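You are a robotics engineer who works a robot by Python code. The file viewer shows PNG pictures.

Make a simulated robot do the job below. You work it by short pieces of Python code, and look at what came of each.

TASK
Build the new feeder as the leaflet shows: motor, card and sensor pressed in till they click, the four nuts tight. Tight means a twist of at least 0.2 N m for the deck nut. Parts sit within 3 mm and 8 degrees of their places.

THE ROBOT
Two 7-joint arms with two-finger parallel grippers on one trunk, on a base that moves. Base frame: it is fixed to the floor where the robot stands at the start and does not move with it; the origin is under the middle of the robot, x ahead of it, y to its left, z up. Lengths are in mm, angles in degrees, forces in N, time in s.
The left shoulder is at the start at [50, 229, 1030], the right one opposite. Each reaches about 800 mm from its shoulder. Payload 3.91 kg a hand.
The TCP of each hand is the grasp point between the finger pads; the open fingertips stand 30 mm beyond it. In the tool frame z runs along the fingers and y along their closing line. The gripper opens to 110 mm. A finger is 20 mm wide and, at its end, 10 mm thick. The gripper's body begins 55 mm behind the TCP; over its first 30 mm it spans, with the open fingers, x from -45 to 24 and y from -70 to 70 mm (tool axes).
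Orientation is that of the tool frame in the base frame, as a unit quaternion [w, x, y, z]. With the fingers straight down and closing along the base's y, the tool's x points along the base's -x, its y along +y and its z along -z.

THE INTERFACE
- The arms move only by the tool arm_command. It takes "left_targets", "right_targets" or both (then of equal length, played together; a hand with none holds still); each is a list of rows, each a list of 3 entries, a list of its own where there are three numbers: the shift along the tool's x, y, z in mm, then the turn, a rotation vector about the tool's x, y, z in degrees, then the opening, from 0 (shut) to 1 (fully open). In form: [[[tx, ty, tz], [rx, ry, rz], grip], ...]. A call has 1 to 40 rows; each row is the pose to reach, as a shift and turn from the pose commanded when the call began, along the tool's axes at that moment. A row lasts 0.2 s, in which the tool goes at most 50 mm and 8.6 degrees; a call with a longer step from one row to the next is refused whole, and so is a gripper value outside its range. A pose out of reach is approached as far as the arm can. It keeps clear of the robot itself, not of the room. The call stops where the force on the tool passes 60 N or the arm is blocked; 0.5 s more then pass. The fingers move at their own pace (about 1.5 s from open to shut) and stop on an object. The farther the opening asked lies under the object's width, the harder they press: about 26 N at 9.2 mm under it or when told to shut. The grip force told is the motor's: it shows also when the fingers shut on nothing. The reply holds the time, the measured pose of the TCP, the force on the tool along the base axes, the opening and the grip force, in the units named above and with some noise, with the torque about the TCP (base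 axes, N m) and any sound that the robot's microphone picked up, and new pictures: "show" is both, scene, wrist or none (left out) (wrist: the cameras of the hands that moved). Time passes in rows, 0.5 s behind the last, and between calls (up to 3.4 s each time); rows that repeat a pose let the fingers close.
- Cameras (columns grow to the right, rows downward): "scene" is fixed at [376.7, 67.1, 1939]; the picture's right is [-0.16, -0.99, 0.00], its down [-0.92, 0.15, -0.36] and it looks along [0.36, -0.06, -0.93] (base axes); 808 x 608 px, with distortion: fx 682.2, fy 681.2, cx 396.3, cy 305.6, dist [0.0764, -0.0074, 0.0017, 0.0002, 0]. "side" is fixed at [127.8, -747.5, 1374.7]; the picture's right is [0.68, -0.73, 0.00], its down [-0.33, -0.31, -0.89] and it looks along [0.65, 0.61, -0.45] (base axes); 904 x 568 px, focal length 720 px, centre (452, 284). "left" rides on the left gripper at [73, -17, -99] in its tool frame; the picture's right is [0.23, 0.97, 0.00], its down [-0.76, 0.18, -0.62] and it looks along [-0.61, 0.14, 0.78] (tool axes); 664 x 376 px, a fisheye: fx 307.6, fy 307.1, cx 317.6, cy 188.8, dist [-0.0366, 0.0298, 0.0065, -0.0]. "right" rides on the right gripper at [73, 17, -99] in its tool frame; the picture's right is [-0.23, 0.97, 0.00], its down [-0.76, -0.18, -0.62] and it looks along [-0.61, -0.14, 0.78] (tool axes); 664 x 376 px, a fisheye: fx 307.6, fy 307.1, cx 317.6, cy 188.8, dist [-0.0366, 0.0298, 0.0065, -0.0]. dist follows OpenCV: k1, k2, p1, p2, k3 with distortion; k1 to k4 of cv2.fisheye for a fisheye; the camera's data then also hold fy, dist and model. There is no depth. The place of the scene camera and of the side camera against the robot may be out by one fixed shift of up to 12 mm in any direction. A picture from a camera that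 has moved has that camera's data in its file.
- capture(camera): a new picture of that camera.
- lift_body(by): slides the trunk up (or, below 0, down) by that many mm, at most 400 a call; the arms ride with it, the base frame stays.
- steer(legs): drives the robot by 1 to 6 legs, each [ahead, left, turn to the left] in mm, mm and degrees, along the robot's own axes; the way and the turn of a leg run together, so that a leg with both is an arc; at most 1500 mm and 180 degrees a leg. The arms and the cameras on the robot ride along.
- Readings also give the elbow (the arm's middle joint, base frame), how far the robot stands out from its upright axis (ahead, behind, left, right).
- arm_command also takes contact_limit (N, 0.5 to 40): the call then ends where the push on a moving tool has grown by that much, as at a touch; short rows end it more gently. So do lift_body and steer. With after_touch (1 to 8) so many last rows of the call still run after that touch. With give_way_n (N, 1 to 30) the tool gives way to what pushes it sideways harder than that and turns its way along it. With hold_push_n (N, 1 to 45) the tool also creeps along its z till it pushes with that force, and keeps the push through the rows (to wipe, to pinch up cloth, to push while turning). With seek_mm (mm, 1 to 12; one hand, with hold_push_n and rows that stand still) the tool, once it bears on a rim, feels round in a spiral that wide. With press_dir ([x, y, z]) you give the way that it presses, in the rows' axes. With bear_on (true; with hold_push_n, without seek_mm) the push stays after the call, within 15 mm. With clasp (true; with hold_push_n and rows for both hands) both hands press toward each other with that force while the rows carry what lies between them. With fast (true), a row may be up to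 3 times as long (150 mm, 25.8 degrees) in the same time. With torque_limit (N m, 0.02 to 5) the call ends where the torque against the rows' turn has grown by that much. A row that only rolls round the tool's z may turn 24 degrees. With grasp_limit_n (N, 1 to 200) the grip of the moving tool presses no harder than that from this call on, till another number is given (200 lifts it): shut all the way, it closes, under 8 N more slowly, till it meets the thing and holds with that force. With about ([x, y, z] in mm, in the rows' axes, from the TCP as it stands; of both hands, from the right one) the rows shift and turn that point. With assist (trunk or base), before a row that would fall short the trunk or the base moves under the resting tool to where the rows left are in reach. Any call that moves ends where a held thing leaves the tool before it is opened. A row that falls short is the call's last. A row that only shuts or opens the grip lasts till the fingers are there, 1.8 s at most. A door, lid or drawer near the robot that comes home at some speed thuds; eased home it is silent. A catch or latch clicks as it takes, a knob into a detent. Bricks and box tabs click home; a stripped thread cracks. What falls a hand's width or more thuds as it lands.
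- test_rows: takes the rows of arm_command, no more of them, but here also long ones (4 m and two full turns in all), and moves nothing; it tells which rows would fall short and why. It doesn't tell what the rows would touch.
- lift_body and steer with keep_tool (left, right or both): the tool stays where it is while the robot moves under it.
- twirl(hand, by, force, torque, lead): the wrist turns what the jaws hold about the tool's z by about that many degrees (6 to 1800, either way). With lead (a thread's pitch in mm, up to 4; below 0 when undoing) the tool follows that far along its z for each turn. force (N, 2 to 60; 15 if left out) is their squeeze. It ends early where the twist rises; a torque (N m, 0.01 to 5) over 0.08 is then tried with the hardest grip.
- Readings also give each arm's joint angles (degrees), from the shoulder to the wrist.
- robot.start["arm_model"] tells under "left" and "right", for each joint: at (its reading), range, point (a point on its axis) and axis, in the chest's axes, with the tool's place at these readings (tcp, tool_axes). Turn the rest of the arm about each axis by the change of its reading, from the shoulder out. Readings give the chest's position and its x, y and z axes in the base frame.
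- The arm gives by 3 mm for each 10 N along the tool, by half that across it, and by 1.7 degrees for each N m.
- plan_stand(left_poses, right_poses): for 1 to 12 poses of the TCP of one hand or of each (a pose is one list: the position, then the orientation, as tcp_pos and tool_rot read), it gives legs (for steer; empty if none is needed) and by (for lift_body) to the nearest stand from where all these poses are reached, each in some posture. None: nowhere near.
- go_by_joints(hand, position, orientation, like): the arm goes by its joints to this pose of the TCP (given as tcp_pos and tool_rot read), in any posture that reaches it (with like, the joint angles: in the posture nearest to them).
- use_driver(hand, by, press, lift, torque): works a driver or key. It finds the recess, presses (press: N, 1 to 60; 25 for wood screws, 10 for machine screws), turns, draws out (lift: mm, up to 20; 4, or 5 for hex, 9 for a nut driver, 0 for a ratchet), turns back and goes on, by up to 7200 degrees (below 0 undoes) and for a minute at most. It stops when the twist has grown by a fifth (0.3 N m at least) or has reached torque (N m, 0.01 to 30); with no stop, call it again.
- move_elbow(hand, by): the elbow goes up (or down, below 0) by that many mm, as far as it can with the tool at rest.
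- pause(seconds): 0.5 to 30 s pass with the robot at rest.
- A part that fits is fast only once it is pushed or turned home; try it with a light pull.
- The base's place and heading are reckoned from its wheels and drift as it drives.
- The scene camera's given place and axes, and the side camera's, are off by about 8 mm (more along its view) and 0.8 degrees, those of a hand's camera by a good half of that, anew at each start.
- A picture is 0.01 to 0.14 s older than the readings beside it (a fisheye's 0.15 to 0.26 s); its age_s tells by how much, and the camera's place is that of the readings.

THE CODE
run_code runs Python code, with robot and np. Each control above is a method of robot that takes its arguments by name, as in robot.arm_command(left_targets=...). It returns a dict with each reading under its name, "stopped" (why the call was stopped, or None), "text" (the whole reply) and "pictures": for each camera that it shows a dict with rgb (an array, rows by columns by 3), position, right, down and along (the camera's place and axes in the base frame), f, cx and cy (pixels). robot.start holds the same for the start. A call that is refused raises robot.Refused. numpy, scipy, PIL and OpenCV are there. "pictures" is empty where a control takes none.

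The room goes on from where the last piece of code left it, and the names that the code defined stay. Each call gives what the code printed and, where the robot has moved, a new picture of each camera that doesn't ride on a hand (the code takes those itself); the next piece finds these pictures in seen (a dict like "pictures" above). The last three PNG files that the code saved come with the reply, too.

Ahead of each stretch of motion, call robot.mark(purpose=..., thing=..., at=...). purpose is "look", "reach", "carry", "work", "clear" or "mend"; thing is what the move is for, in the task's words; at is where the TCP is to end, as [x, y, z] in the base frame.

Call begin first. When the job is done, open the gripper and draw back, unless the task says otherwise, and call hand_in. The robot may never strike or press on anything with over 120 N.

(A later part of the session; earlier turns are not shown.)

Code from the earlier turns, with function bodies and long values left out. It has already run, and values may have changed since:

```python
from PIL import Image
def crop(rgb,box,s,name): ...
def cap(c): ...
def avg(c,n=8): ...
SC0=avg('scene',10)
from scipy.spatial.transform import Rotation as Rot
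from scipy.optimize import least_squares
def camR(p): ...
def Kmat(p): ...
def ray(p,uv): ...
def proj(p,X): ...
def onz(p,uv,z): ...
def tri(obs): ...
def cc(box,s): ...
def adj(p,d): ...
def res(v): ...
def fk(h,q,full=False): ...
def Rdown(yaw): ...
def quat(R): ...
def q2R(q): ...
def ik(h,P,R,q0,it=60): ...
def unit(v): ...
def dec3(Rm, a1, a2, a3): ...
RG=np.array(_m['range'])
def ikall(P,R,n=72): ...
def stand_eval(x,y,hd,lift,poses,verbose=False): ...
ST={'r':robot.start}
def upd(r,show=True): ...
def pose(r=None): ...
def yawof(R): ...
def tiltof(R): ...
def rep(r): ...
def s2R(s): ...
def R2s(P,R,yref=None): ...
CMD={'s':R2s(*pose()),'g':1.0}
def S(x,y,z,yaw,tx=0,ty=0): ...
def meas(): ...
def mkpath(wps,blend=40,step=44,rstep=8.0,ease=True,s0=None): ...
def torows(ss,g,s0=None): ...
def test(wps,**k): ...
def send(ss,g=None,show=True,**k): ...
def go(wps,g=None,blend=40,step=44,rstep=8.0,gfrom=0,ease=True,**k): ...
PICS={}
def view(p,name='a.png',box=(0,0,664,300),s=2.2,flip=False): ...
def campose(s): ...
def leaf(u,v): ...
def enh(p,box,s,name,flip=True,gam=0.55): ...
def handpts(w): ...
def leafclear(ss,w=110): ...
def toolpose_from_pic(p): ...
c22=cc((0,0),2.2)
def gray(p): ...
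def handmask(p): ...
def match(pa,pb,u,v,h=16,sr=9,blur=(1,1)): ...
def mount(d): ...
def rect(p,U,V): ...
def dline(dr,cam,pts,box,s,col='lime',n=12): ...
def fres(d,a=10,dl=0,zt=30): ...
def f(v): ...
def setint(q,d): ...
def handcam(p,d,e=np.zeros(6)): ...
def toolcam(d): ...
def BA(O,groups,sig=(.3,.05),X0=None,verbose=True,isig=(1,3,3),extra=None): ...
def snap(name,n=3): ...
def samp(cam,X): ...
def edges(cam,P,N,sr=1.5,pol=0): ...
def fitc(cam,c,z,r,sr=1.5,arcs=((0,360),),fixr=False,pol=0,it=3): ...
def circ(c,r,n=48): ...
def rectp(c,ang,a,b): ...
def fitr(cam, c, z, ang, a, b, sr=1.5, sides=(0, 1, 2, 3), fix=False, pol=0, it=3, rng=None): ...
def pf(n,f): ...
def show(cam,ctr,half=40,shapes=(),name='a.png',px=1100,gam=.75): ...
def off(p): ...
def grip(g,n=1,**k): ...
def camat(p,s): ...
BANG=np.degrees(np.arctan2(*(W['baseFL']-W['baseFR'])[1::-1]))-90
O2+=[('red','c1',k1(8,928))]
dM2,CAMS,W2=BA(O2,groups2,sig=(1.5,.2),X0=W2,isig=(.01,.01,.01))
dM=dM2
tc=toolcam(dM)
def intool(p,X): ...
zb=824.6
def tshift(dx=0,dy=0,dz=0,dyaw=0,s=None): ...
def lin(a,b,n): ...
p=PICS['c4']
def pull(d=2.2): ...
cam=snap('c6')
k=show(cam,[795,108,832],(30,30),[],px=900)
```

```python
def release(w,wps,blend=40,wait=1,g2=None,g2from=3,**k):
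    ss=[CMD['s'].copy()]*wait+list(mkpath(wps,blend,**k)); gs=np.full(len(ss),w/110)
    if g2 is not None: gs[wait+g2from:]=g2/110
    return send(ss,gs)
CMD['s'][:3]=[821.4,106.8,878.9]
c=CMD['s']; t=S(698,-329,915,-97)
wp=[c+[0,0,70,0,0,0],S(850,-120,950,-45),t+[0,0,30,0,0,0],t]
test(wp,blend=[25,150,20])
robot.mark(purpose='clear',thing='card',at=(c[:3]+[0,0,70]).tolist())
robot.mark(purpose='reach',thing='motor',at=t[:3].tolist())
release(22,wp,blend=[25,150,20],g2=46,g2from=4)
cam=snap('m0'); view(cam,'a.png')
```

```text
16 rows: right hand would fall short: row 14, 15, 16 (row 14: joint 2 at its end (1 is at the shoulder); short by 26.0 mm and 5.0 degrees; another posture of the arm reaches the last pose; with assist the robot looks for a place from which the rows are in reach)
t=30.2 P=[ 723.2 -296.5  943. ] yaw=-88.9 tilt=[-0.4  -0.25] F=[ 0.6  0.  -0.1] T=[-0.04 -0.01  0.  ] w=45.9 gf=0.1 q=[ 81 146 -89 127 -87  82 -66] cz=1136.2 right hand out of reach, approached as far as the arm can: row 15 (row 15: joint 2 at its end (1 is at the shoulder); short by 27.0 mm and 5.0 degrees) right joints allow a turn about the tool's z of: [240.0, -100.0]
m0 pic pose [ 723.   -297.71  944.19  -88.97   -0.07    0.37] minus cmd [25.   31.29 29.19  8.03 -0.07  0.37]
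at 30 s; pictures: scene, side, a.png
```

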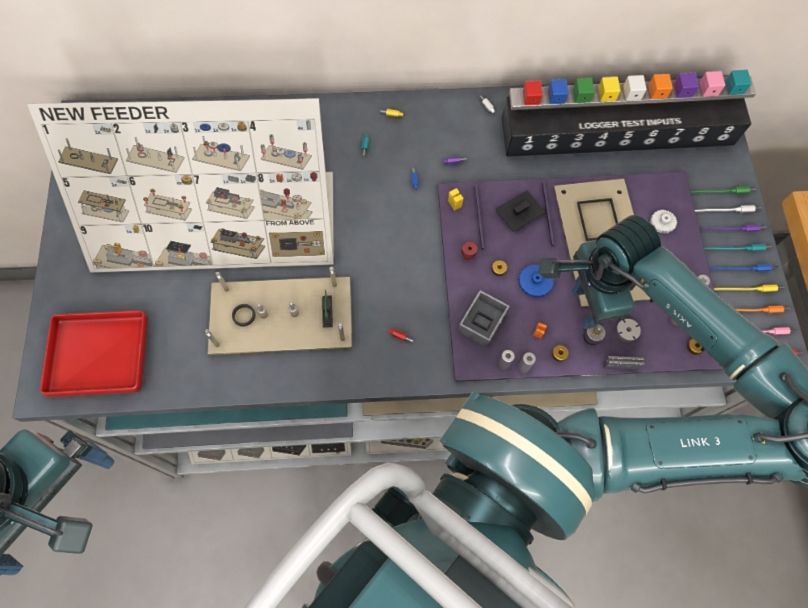

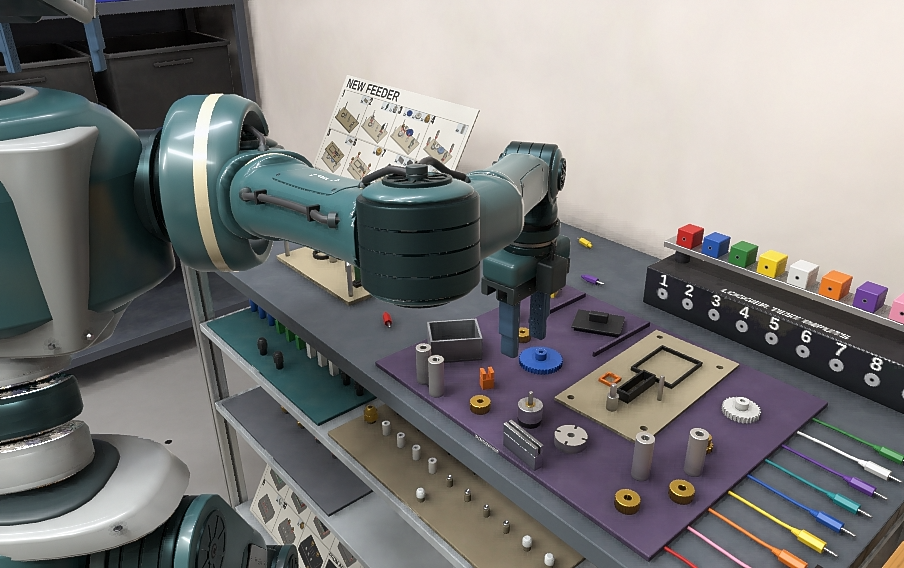

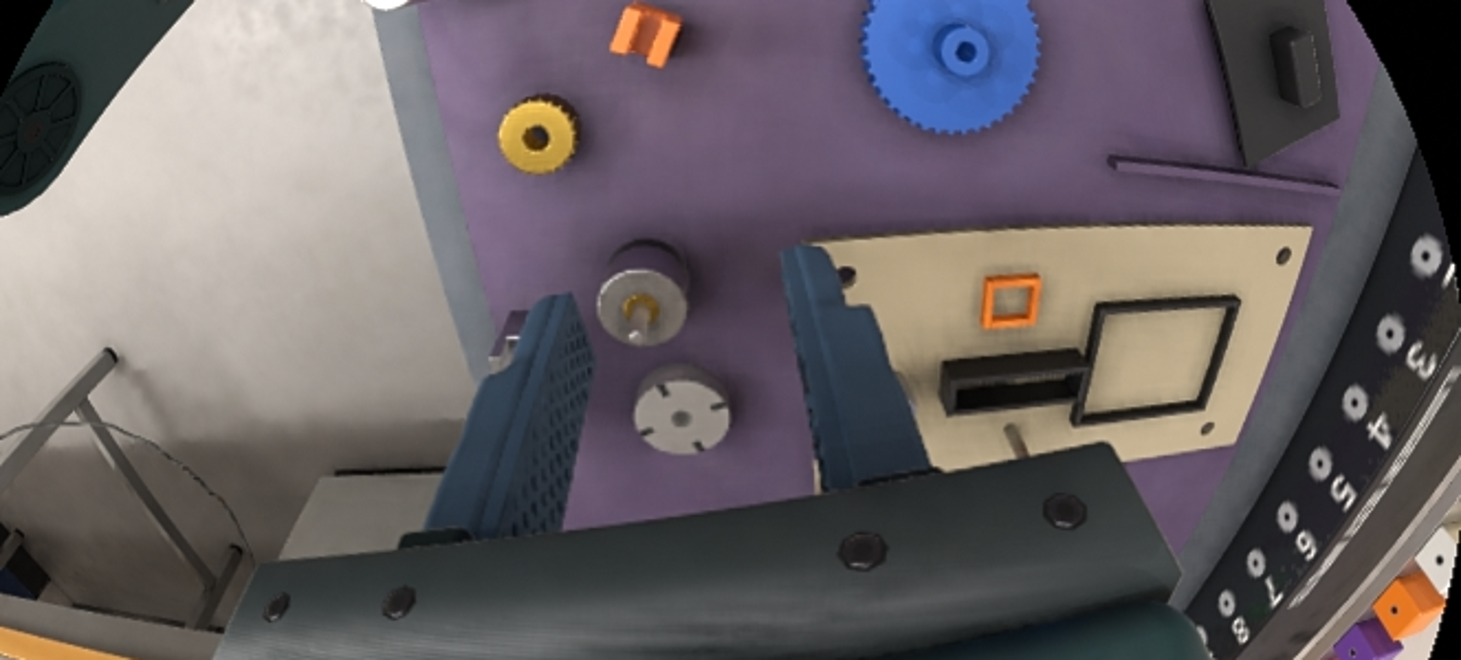

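```python
print(robot.test_rows(right_targets=[[[0,0,0],[0,0,0],46/110]])['text'])
def branch_eval(x,y,hd,cz,poses,verbose=False):
    Rb=Rot.from_euler('z',hd,degrees=True).as_matrix(); c=np.array([x,y,cz]); out=[]
    for nm,p,yaw in poses:
        s=ikall(Rb.T@(np.array(p)-c),Rb.T@Rdown(yaw),144)
        if s is None: out.append((nm,-99,0)); continue
        Q,E=s; ok=(Q[:,2]<-30)&(Q[:,2]>-175)&(Q[:,4]<0)&(Q[:,5]>0)&(Q[:,0]>20)
        if not ok.any(): out.append((nm,-98,0)); continue
        i=np.argmin(np.abs(E[:,2]-0)+1e4*~ok); m=np.minimum(Q[i]-RG[:,0],RG[:,1]-Q[i])[:6]; out.append((nm,round(m.min()),int(m.argmin())+1))
        if verbose: print(nm,np.round(Q[i]),np.round(Rb@E[i]+c))
    return out
P1=[('motor',[698,-329,858],-97),('motorh',[698,-329,930],-97),('ring',[835,247,860],-97),('ringh',[835,247,960],-97),('white',[890,-512,858],-110),('pinion',[793,-507,858],-110),('blue',[814,-260,930],-97)]
P2=[('BL',[887,272,885],-97),('BLh',[887,272,990],-97),('FL',[790,295,885],-97),('FR',[765,87,980],-97),('yel',[991,-150,868],-97),('sp4',[750,-517,885],-120),('nut4',[705,-526,852],-120),('nut3',[654,-492,852],-120),('nut3h',[654,-492,920],-120),('sp1',[674,-170,885],-97),('sp1h',[674,-170,925],-97),('sp2h',[665,-203,925],-97),('nut2h',[678,-267,920],-97),('railh',[642,-366,920],-97),('hop',[755,-151,930],-97),('wheelh',[698,-389,920],-97)]
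for hd in (15,20,25,30):
    for y in (60,85,110):
        x=638+(y-18)*.121-330
        a=sorted(branch_eval(x,y,hd,1140,P1),key=lambda t:t[1])[:2]; b=sorted(branch_eval(x,y,hd,1250,P2),key=lambda t:t[1])[:3]
        print(hd,round(x),y,a,b)
```

```text
every row is in reach
15 313 60 [('white', -5, 3), ('ring', 13, 2)] [('BL', -99, 0), ('BLh', -99, 0), ('FL', -27, 3)]
15 316 85 [('white', -99, 0), ('ring', 21, 2)] [('BL', -99, 0), ('BLh', -99, 0), ('yel', -28, 3)]
15 319 110 [('white', -99, 0), ('pinion', -20, 3)] [('BL', -99, 0), ('yel', -27, 3), ('sp4', -26, 3)]
20 313 60 [('blue', -24, 3), ('white', 8, 3)] [('BL', -99, 0), ('BLh', -99, 0), ('yel', -27, 3)]
20 316 85 [('white', -26, 3), ('motorh', 23, 4)] [('BL', -99, 0), ('sp1', -28, 3), ('yel', -27, 3)]
20 319 110 [('white', -99, 0), ('ringh', 24, 6)] [('yel', -27, 3), ('BL', -26, 3), ('sp1h', 11, 4)]
25 313 60 [('white', 8, 3), ('motorh', 19, 4)] [('BL', -99, 0), ('yel', -16, 3), ('FL', 2, 3)]
25 316 85 [('white', -23, 3), ('motorh', 19, 2)] [('BL', -28, 3), ('yel', -16, 3), ('sp1h', 8, 4)]
25 319 110 [('white', -99, 0), ('motorh', 17, 2)] [('yel', -16, 3), ('BL', -12, 3), ('sp1h', 9, 4)]
30 313 60 [('motorh', 12, 2), ('motor', 15, 2)] [('BL', -27, 3), ('yel', -4, 3), ('sp1h', 5, 4)]
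30 316 85 [('white', -24, 3), ('motorh', 10, 2)] [('BL', -9, 3), ('yel', -3, 3), ('sp1h', 6, 4)]
30 319 110 [('white', -99, 0), ('motorh', 9, 2)] [('yel', -6, 3), ('nut4', 3, 3), ('railh', 4, 2)]
at 30 s; pictures: scene, side
```

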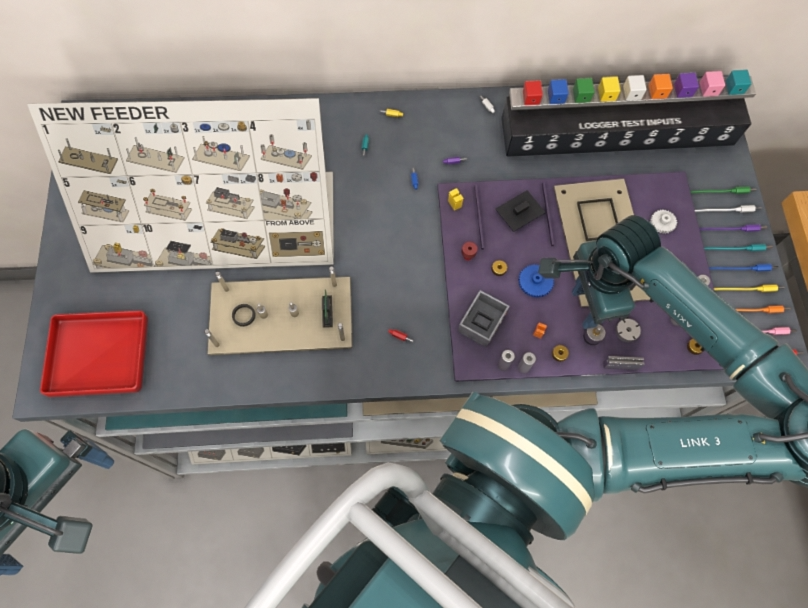

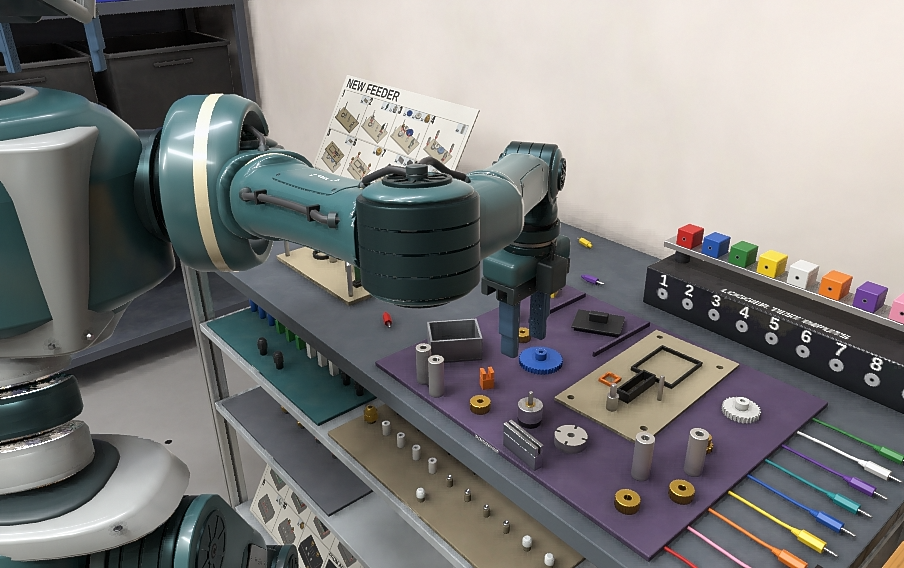

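```python
def ok(ss,g=None):
    t=robot.test_rows(right_targets=torows(ss[:40],CMD['g'] if g is None else g))['text']
    if 'every row is in reach' not in t: raise RuntimeError(t)
def go(wps,g=None,blend=40,step=44,rstep=8.0,gfrom=0,ease=True,tail=None,**k):
    ss=list(mkpath(wps,blend,step,rstep,ease)); gs=[CMD['g']]*len(ss)
    if g is not None: gs[gfrom:]=[g]*len(gs[gfrom:])
    if tail is not None: ss.append(ss[-1]); gs.append(tail)
    assert leafclear(ss,max(gs)*110)>12, leafclear(ss,max(gs)*110)
    ok(ss); return send(ss,gs,**k)
def release(w,wps,blend=40,wait=1,g2=None,g2from=3,**k):
    ss=[CMD['s'].copy()]*wait+list(mkpath(wps,blend,**k)); gs=np.full(len(ss),w/110)
    if g2 is not None: gs[wait+g2from:]=g2/110
    assert leafclear(ss,max(gs)*110)>12, leafclear(ss,max(gs)*110)
    ok(ss); return send(ss,gs)
cam=handcam(PICS['m0'],dM)
f=fitc(cam,onz(cam,c22(643,307),848),848,16,sr=3); pf('motor top',f)
print('shaft',onz(cam,c22(634,337),866))
robot.mark(purpose='mend',thing='motor',at=[723,-297,944])
r=upd(robot.steer(legs=[[43,22,-18.6]],keep_tool='right')); print(r['robot x, y, heading'],r['chest position'],r['stopped'])
CMD['s']=meas()
t=S(698,-329,912,-97)
robot.mark(purpose='reach',thing='motor',at=t[:3].tolist())
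go([t],step=25)
cam=snap('m1'); view(cam,'a.png')
```

```text
motor top [ 698.24 -332.27  848.  ] r=15.34 mad=0.09 n=71.00
shaft [ 697.58 -332.26  866.  ]
t=33.5 P=[ 721.8 -298.6  943.4] yaw=-89.2 tilt=[-0.08 -0.08] F=[ 0.8 -0.2  0.1] T=[0.02 0.   0.  ] w=45.9 gf=0.2 q=[ 79 122 -85 124 -88  84 -62] cz=1138.9
[319.1, 71.5, 25.7] [315.9, 70.5, 1138.9] None
t=34.8 P=[ 698.9 -329.8  913.7] yaw=-97.1 tilt=[-0.25 -0.07] F=[-0.3 -1.4 -0.3] T=[ 0.02  0.   -0.03] w=45.9 gf=0.1 q=[ 78 127 -92 124 -90  77 -61] cz=1138.9 right joints allow a turn about the tool's z of: [230.0, -110.0]
m1 pic pose [ 697.14 -329.69  913.44  -96.93   -0.04    0.18] minus cmd [-0.86 -0.69  1.44  0.07 -0.04  0.18]
at 35 s; pictures: scene, side, a.png
```

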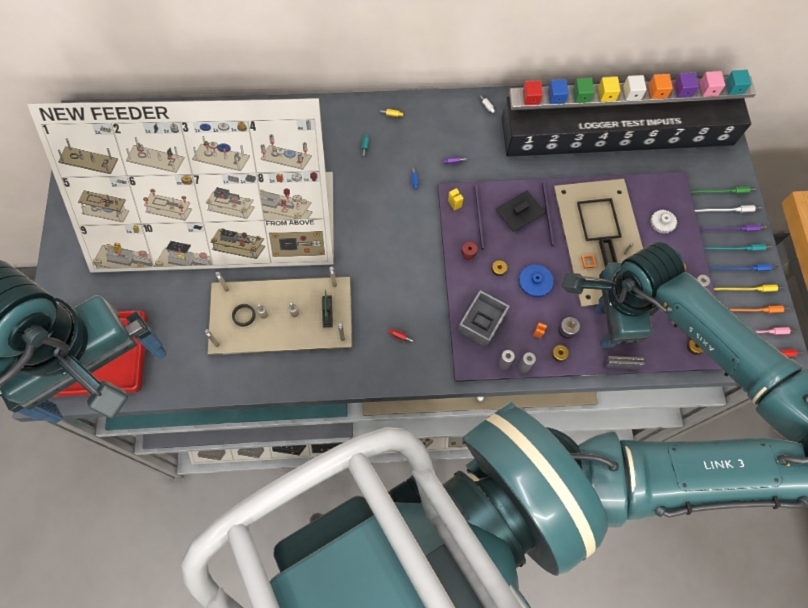

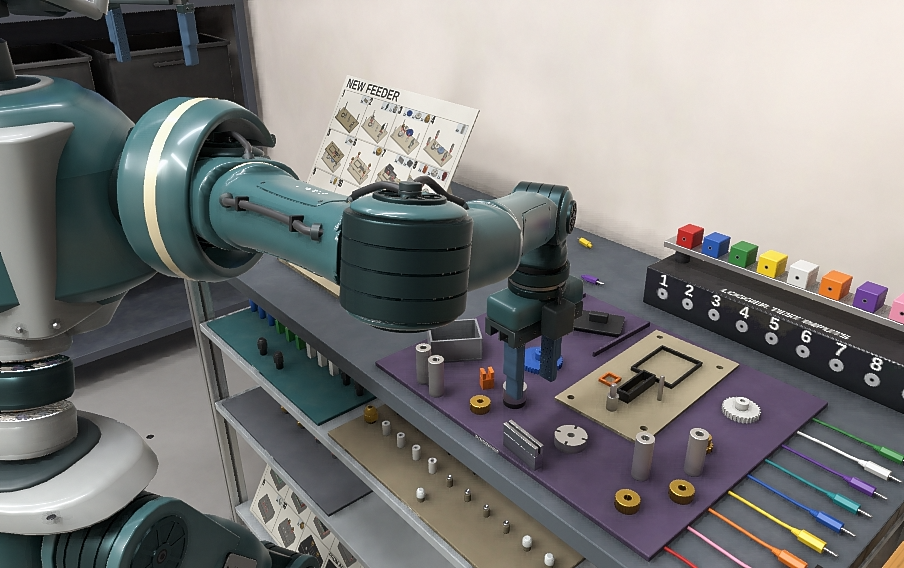

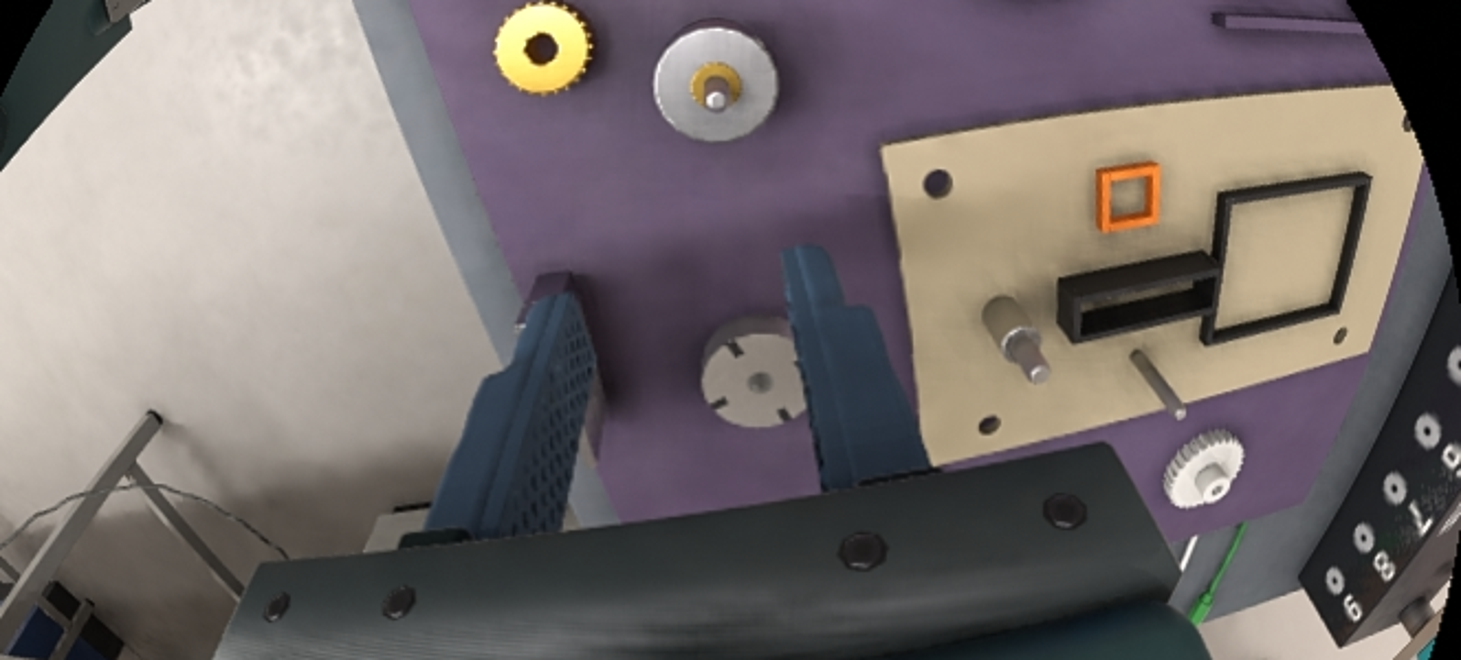

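```python
print(ST['r']['text'][-300:])
sc=avg('scene',3)
d=np.abs(sc['rgb'].astype(int)-SC0['rgb']).max(2)
Image.fromarray(np.hstack([sc['rgb'][160:390,430:750],np.repeat(np.clip(d*3,0,255).astype(np.uint8)[160:390,430:750,None],3,2)])).resize((1600,575),Image.BICUBIC).save('b.png')
f=fitc(cam,onz(cam,c22(716,84),848),848,15.4,sr=2); pf('motor top',f)
print('shaft',onz(cam,c22(715,100),866))
f2=fitc(cam,onz(cam,c22(541,48),834),834,12,sr=2); pf('nut2',f2)
for nm,uv,z in (('deckh4',(937,183),825.5),('deckh3',(989,424),825.5),('wheel',(760,382),834),('white',(1217,488),840),('pin2',(1038,373),862)): print(nm,onz(cam,c22(*uv),z),W2[nm])
k=show(cam,f['c'],(45,40),[f],px=900)
```

```text
oints allow a turn about the tool's z of: [230.0, -110.0]
trunk travel left (down, up): [-358.0, 145.0]
robot x, y, heading: [319.1, 71.6, 25.7]
stands out: [448.0, 295.0, 420.0, 577.0]
chest position: [316.1, 70.5, 1138.9]
chest axes: [[0.9003, 0.4352, 0.0], [-0.4352, 0.9003, 0.0], [0.0, 0.0, 1.0]]
motor top [ 718.42 -290.76  848.  ] r=15.00 mad=0.11 n=71.00
shaft [ 718.27 -290.77  866.  ]
nut2 [ 678.34 -266.32  834.  ] r=12.55 mad=0.14 n=69.00
deckh4 [ 772.23 -342.75  825.5 ] [ 769.49 -342.38  826.71]
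deckh3 [ 779.07 -446.17  825.5 ] [ 775.4  -443.6   826.73]
wheel [ 699.87 -391.46  834.  ] [ 697.65 -390.63  834.7 ]
white [ 895.65 -516.88  840.  ] [ 889.56 -514.81  840.13]
pin2 [ 786.76 -395.13  862.  ] [ 783.4  -393.47  862.44]
a.png box (280, -2) s 10
at 35 s; pictures: b.png, a.png
```

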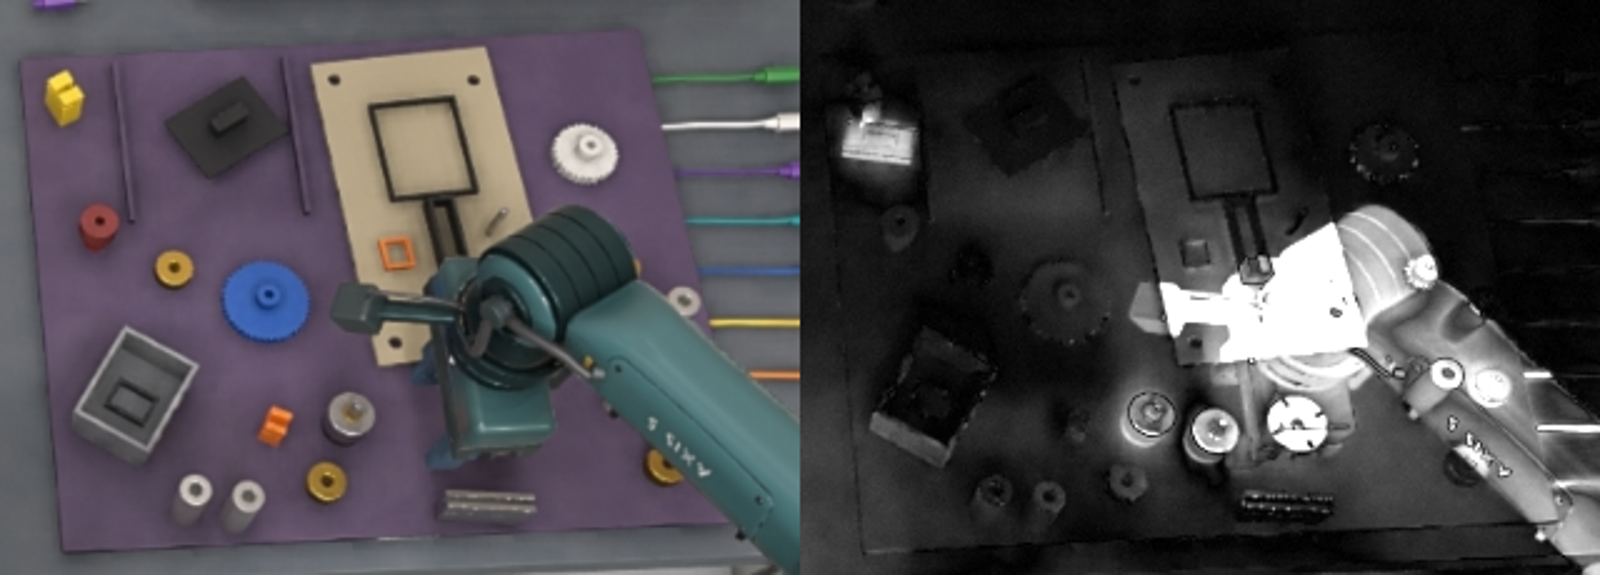

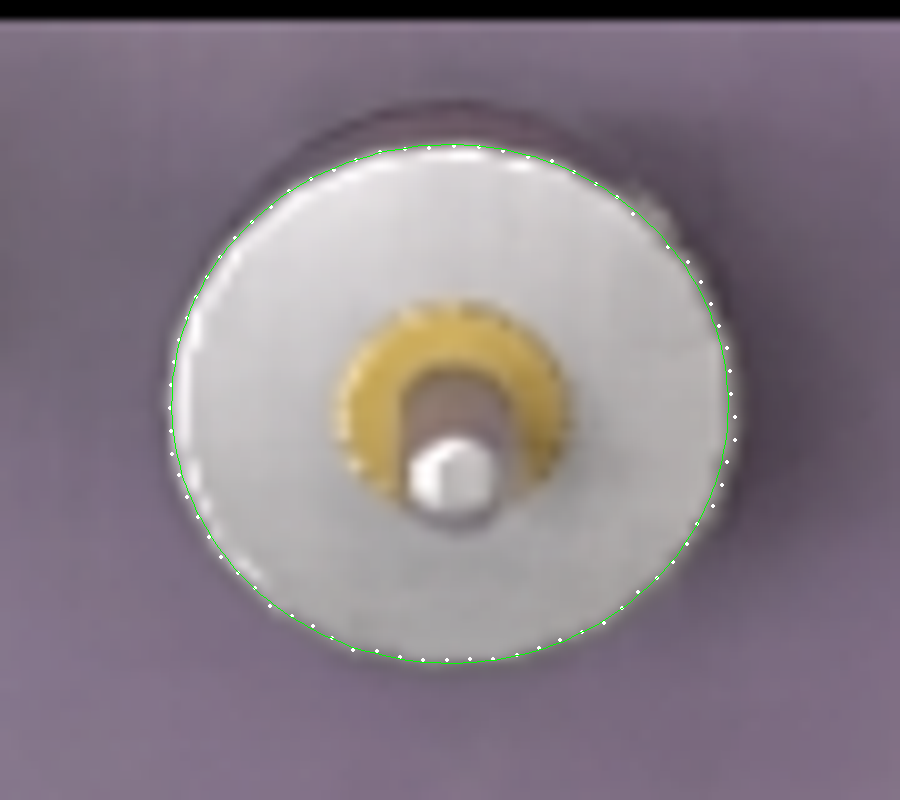

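```python
def snap(name,n=3):
    p=avg('right',n); PICS[name]=p; p['name']=name; p['w']=ST['r']['right_grip_width']; p['q']=ST['r']['right_joint angles']; p['cmd']=CMD['s'].copy(); p['s']=meas()
    p['tp']=R2s(*toolpose_from_pic(p),CMD['s'][3]); print(name,'pic',p['tp'],'-cmd',(p['tp']-p['cmd'])[:4],'-read',(p['tp']-p['s'])[:3])
    return handcam(p,dM)
t=S(718.4,-290.8,903,-86)
robot.mark(purpose='reach',thing='motor',at=[718.4,-290.8,865])
go([t],g=40/110,step=25)
cam=snap('m2'); f=fitc(cam,[718.4,-290.8],849,15,sr=3); pf('motor',f)
k=show(cam,f['c'],(60,50),[f],px=900)
if f['mad']<.25 and f['n']>50:
    t=S(*f['c'][:2],865,-86)+off(PICS['m2'])*[1,1,1,0,0,0]; print(t)
    go([t+[0,0,25,0,0,0],t],step=18,blend=8,tail=0)
    cam=snap('m3'); k=show(cam,f['c'],(70,70),[],name='b.png',px=1100)
```

```text
t=36.1 P=[ 719.  -288.9  904.9] yaw=-85.8 tilt=[-0.16 -0.17] F=[-0.4  0.4 -0.6] T=[-0.01  0.03 -0.06] w=40.0 gf=0.0 q=[ 78 120 -92 125 -92  77 -63] cz=1138.5 right joints allow a turn about the tool's z of: [230.0, -110.0]
m2 pic [ 718.51 -290.18  902.96  -85.93   -0.03    0.09] -cmd [ 0.11  0.62 -0.04  0.07] -read [-0.49 -1.28 -1.94]
motor [ 719.89 -289.22  849.  ] r=15.15 mad=0.09 n=54.00
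a.png box (254, 66) s 7
[ 719.78 -289.84  865.04  -86.      0.      0.  ]
t=37.7 P=[ 719.3 -289.2  865.9] yaw=-86.0 tilt=[0. 0.] F=[ 0.5  0.3 -0.5] T=[ 0.02 -0.02  0.  ] w=28.5 gf=26.2 q=[ 76 118 -98 124 -96  69 -61] cz=1138.5 right joints allow a turn about the tool's z of: [230.0, -110.0]
m3 pic [ 718.8  -288.74  866.19  -86.04   -0.08   -0.05] -cmd [-0.98  1.11  1.16 -0.04] -read [-0.5   0.46  0.29]
b.png box (242, 84) s 7
at 38 s; pictures: scene, side, a.png, b.png
```

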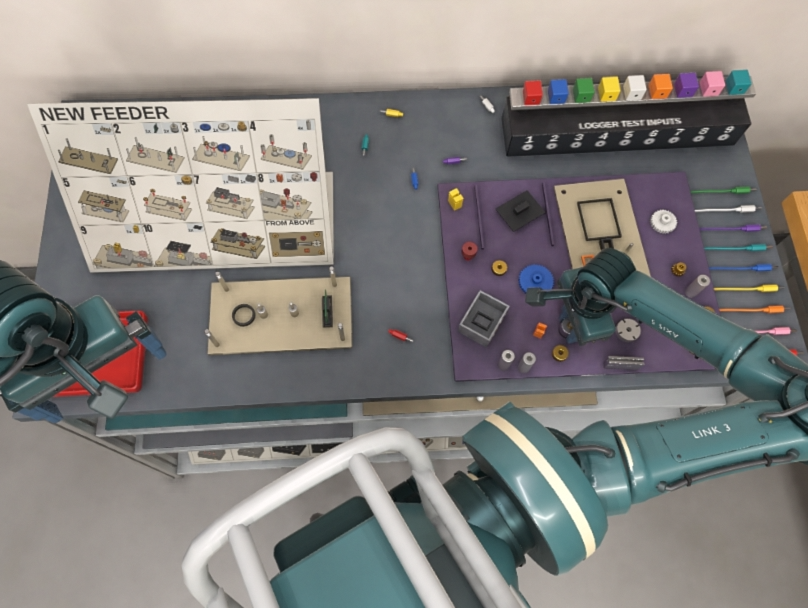

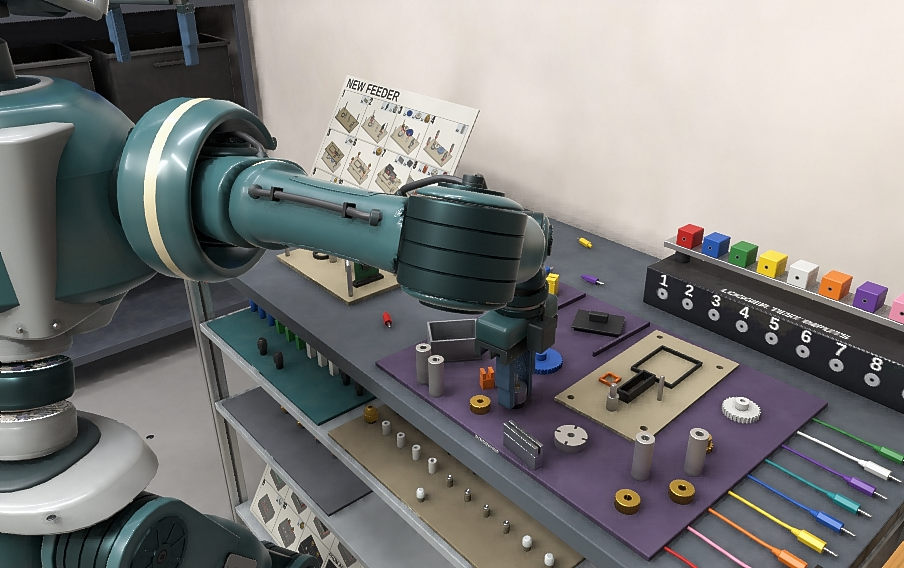

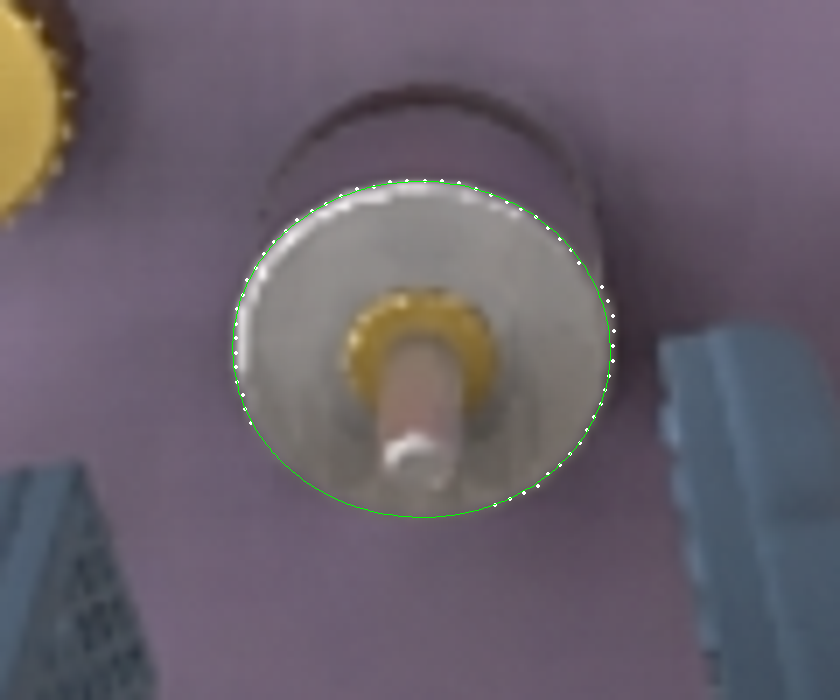

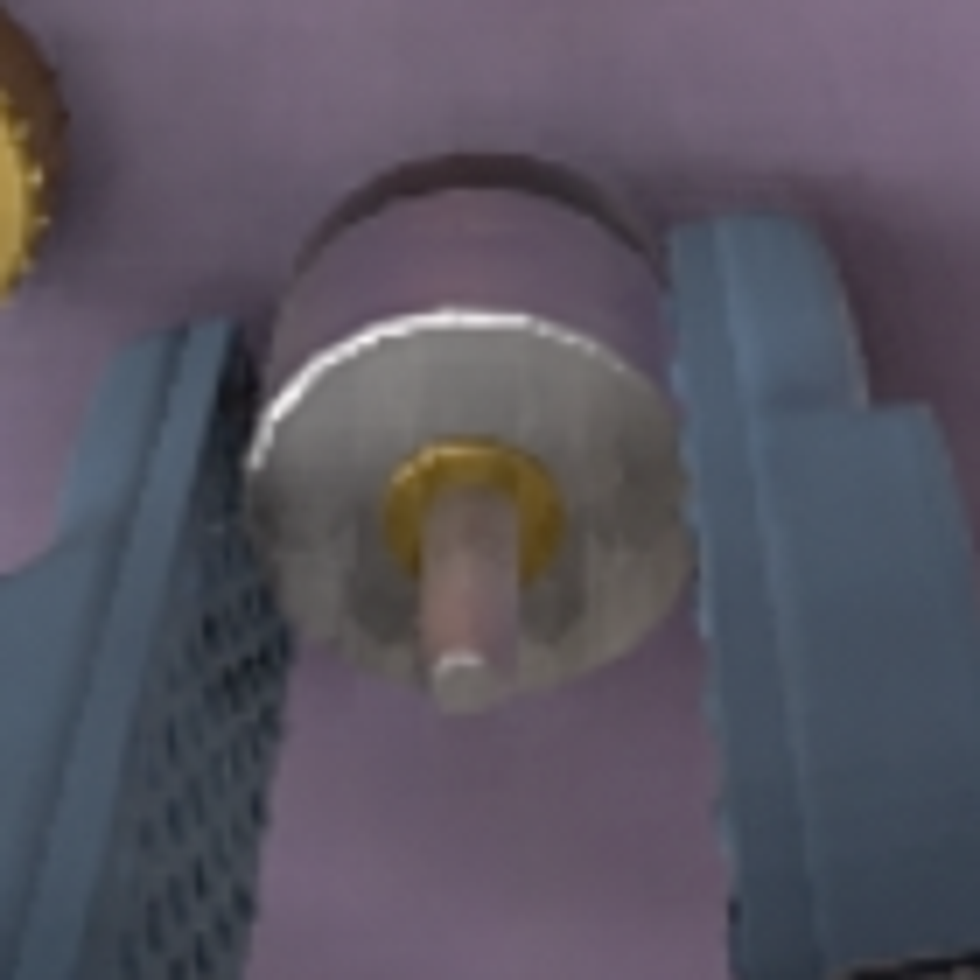

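```python
c2cam=handcam(PICS['c2'],dM); fr=fitc(c2cam,onz(c2cam,c22(1133,165),830),830,18.5,sr=2.5); pf('ring',fr)
c=CMD['s']; t=S(*fr['c'][:2],900,-97)
robot.mark(purpose='carry',thing='motor',at=t[:3].tolist())
go([c+[0,0,75,0,0,0],S(830,-60,955,-92),t+[0,0,55,0,0,0],t],blend=[30,160,30])
cam=snap('m4'); view(cam,'a.png'); k=show(cam,[*fr['c'][:2],850],(70,75),[],name='b.png',px=1200)
```

```text
ring [834.79 250.42 830.  ] r=19.72 mad=0.06 n=60.00
t=41.7 P=[834.6 251.1 900.7] yaw=-96.9 tilt=[-0.08  0.09] F=[ 0.2 -0.9 -0.6] T=[-0.01  0.01 -0.05] w=28.0 gf=25.9 q=[ 81  16 -84  69 -99  90  -4] cz=1139.6 right joints allow a turn about the tool's z of: [180.0, -160.0]
m4 pic [832.4  250.28 899.05 -96.87   0.01   0.13] -cmd [-2.39 -0.14 -0.95  0.13] -read [-2.2  -0.82 -1.65]
b.png box (245, 46) s 8
at 42 s; pictures: scene, side, a.png, b.png
```

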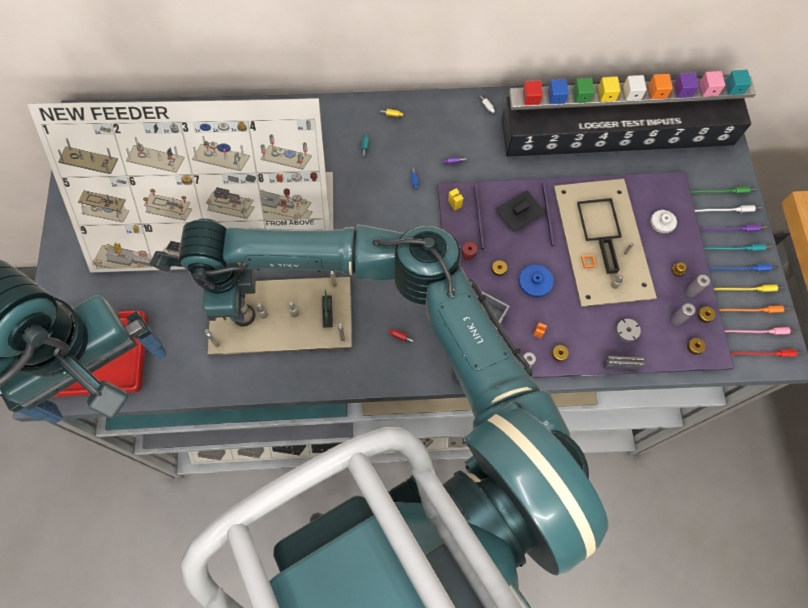

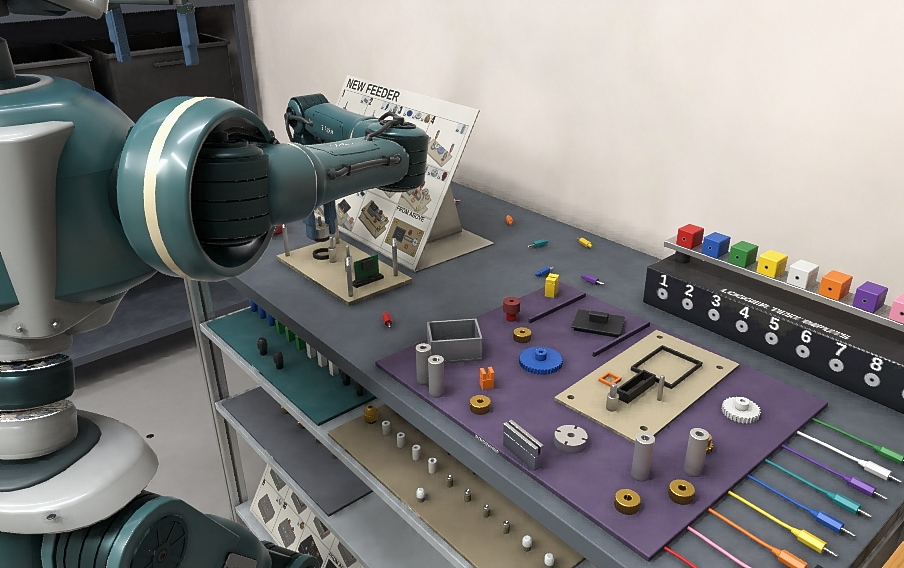

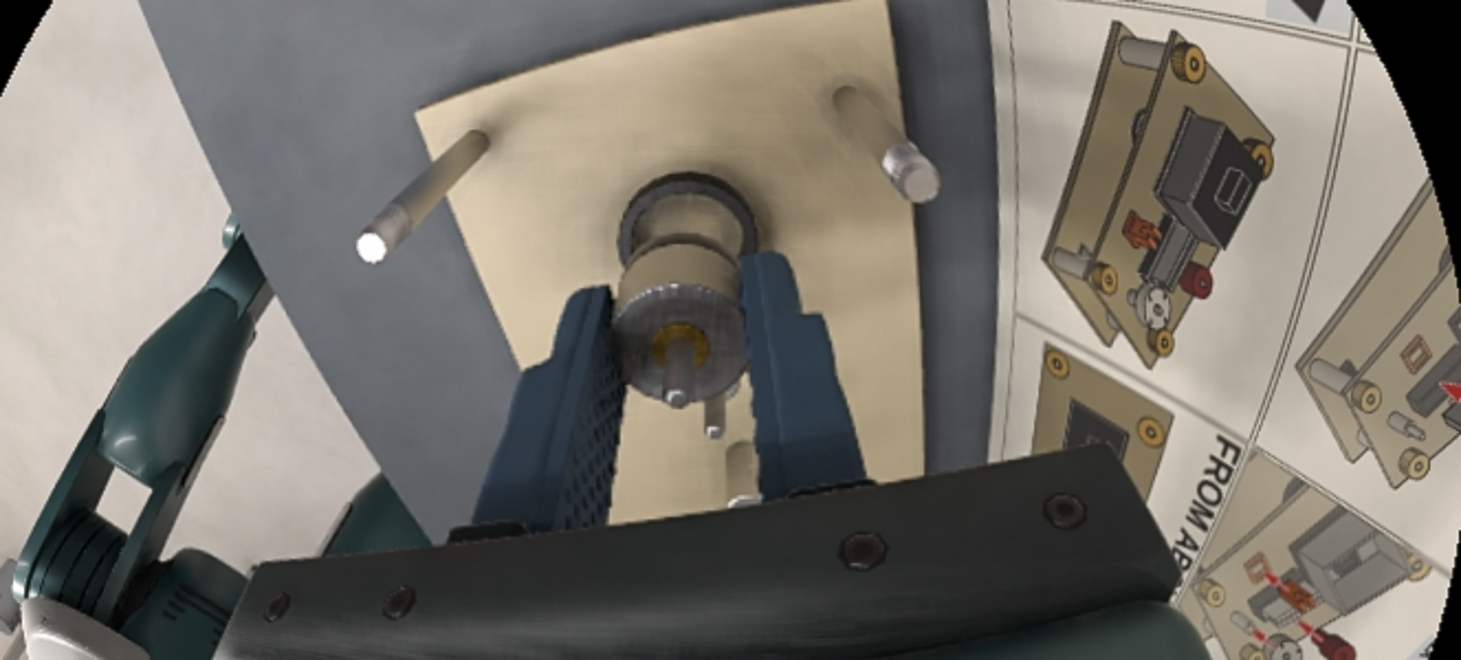

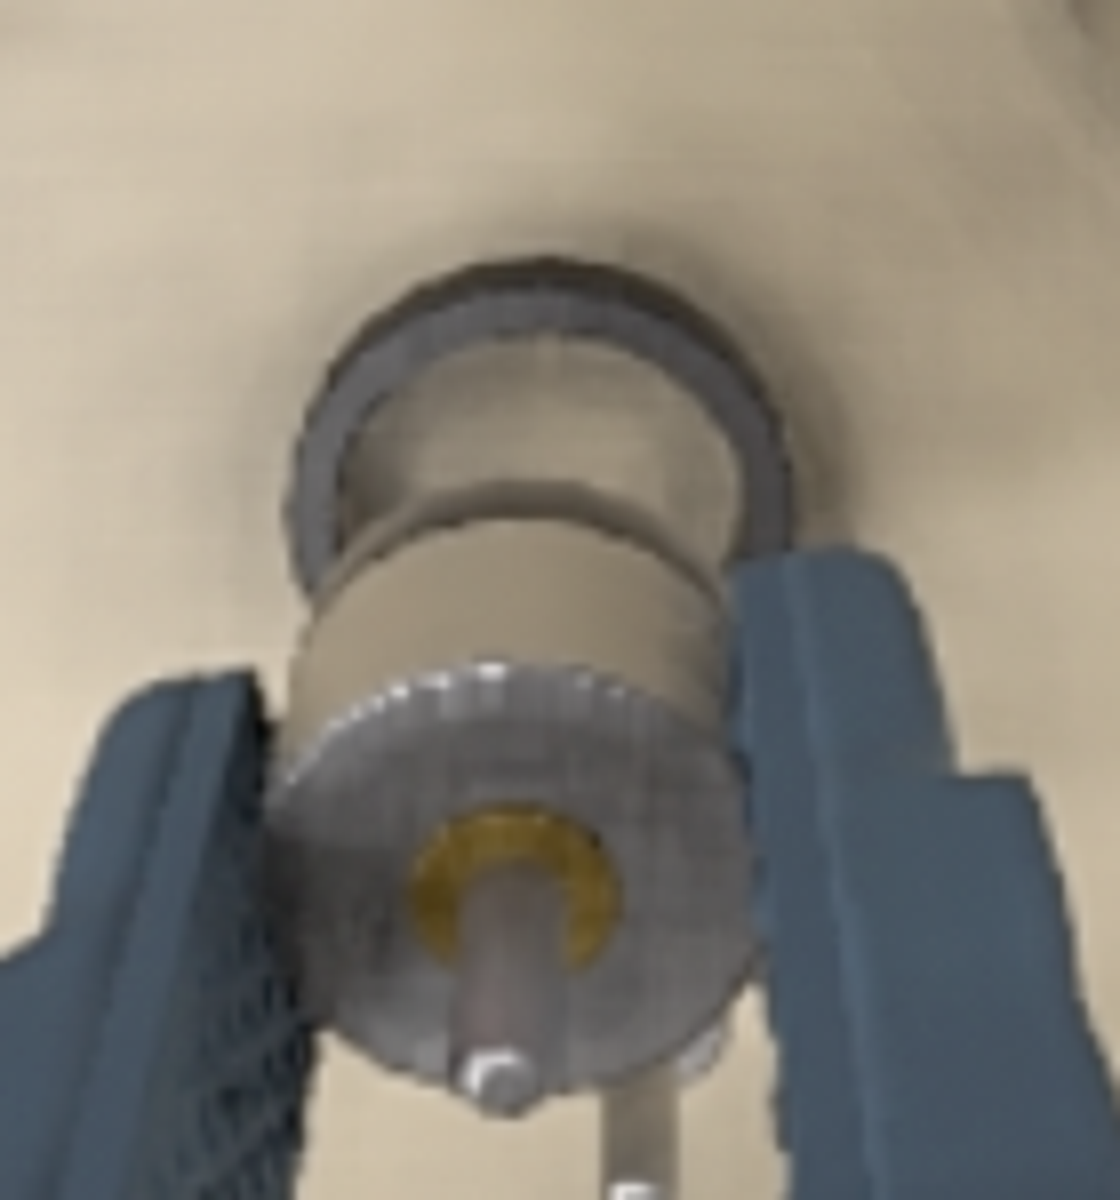

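```python
def pnp(p,obs,Wm=None,sig=(4,.35),verbose=True):
    Wm=Wm or W2; X=np.array([Wm[k] for k in obs]); uv=np.array(list(obs.values()))
    def f(e): return np.r_[((proj(handcam(p,dM,e),X)-uv)/.35).ravel(),e[:3]/sig[0],e[3:]/sig[1]]
    s=least_squares(f,np.zeros(6),loss='soft_l1')
    if verbose: print('pnp e',s.x,'+-',np.sqrt(np.diag(np.linalg.inv(s.jac.T@s.jac))),'res px',np.round(np.linalg.norm(s.fun[:-6].reshape(-1,2),axis=1)*.35,1))
    return s.x
def tcam(p): q=toolcam(dM); q['rgb']=p['rgb']; return q
p=PICS['m4']
ob={'baseFL':c22(416,112),'postFL':c22(371,247),'postBL':c22(920,183),'ax1':c22(713,432)}
e=pnp(p,ob)
O2+=[(k,'m4',uv) for k,uv in ob.items()]
camw=handcam(p,dM,e)
for zr in (824,):
    f1=fitc(camw,fr['c'],zr,19,sr=3,arcs=((20,150),),pol=1); pf('ring outer bottom',f1)
for zr in (828,830,832):
    f2=fitc(camw,f1['c'],zr,15.6,sr=2,arcs=((10,160),),pol=-1); pf('ring inner top',f2)
T=tcam(p)
for z in (15,17,19):
    f3=fitc(T,[0,0],z,15,sr=2,arcs=((-60,60),(150,215))); pf('motor top',f3)
for z in (44,46,48):
    f4=fitc(T,[0,0],z,15,sr=1.5,arcs=((-55,40),),pol=1,fixr=True); pf('motor bottom',f4)
Pw,Rw=toolpose_from_pic(p); Pw=Pw+e[:3]; Rw=Rot.from_rotvec(np.radians(e[3:])).as_matrix()@Rw
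print('ring in tool',(f1['c']-Pw)@Rw)
k=show(camw,[*fr['c'][:2],850],(70,75),[f1,f2],name='a.png',px=1100); k=show(T,[0,0,30],(60,60),[f3,f4],name='b.png',px=900)
```

```text
pnp e [ 1.82 -1.48 -1.03 -0.01  0.07 -0.58] +- [0.24 0.19 0.47 0.28 0.34 0.19] res px [1.6 0.4 0.5 3.2]
ring outer bottom [833.51 247.38 824.  ] r=19.21 mad=0.06 n=26.00
ring inner top [833.31 246.37 828.  ] r=15.33 mad=0.06 n=28.00
ring inner top [833.68 247.21 830.  ] r=15.15 mad=0.06 n=28.00
ring inner top [834.05 248.04 832.  ] r=14.97 mad=0.06 n=28.00
motor top [-1.04  0.26 15.  ] r=14.72 mad=0.13 n=26.00
motor top [-2.   -0.84 17.  ] r=15.36 mad=0.18 n=25.00
motor top [ 0.04 -0.42 19.  ] r=15.02 mad=0.19 n=24.00
motor bottom [ 0.17 -0.47 44.  ] r=15.00 mad=0.24 n=5.00
motor bottom [-1.24 -1.15 46.  ] r=15.00 mad=0.15 n=8.00
motor bottom [ 4.39  1.29 48.  ] r=15.00 mad=0.07 n=12.00
ring in tool [-1.48 -0.26 74.02]
a.png box (241, 45) s 7
b.png box (250, 79) s 7
at 42 s; pictures: a.png, b.png
```

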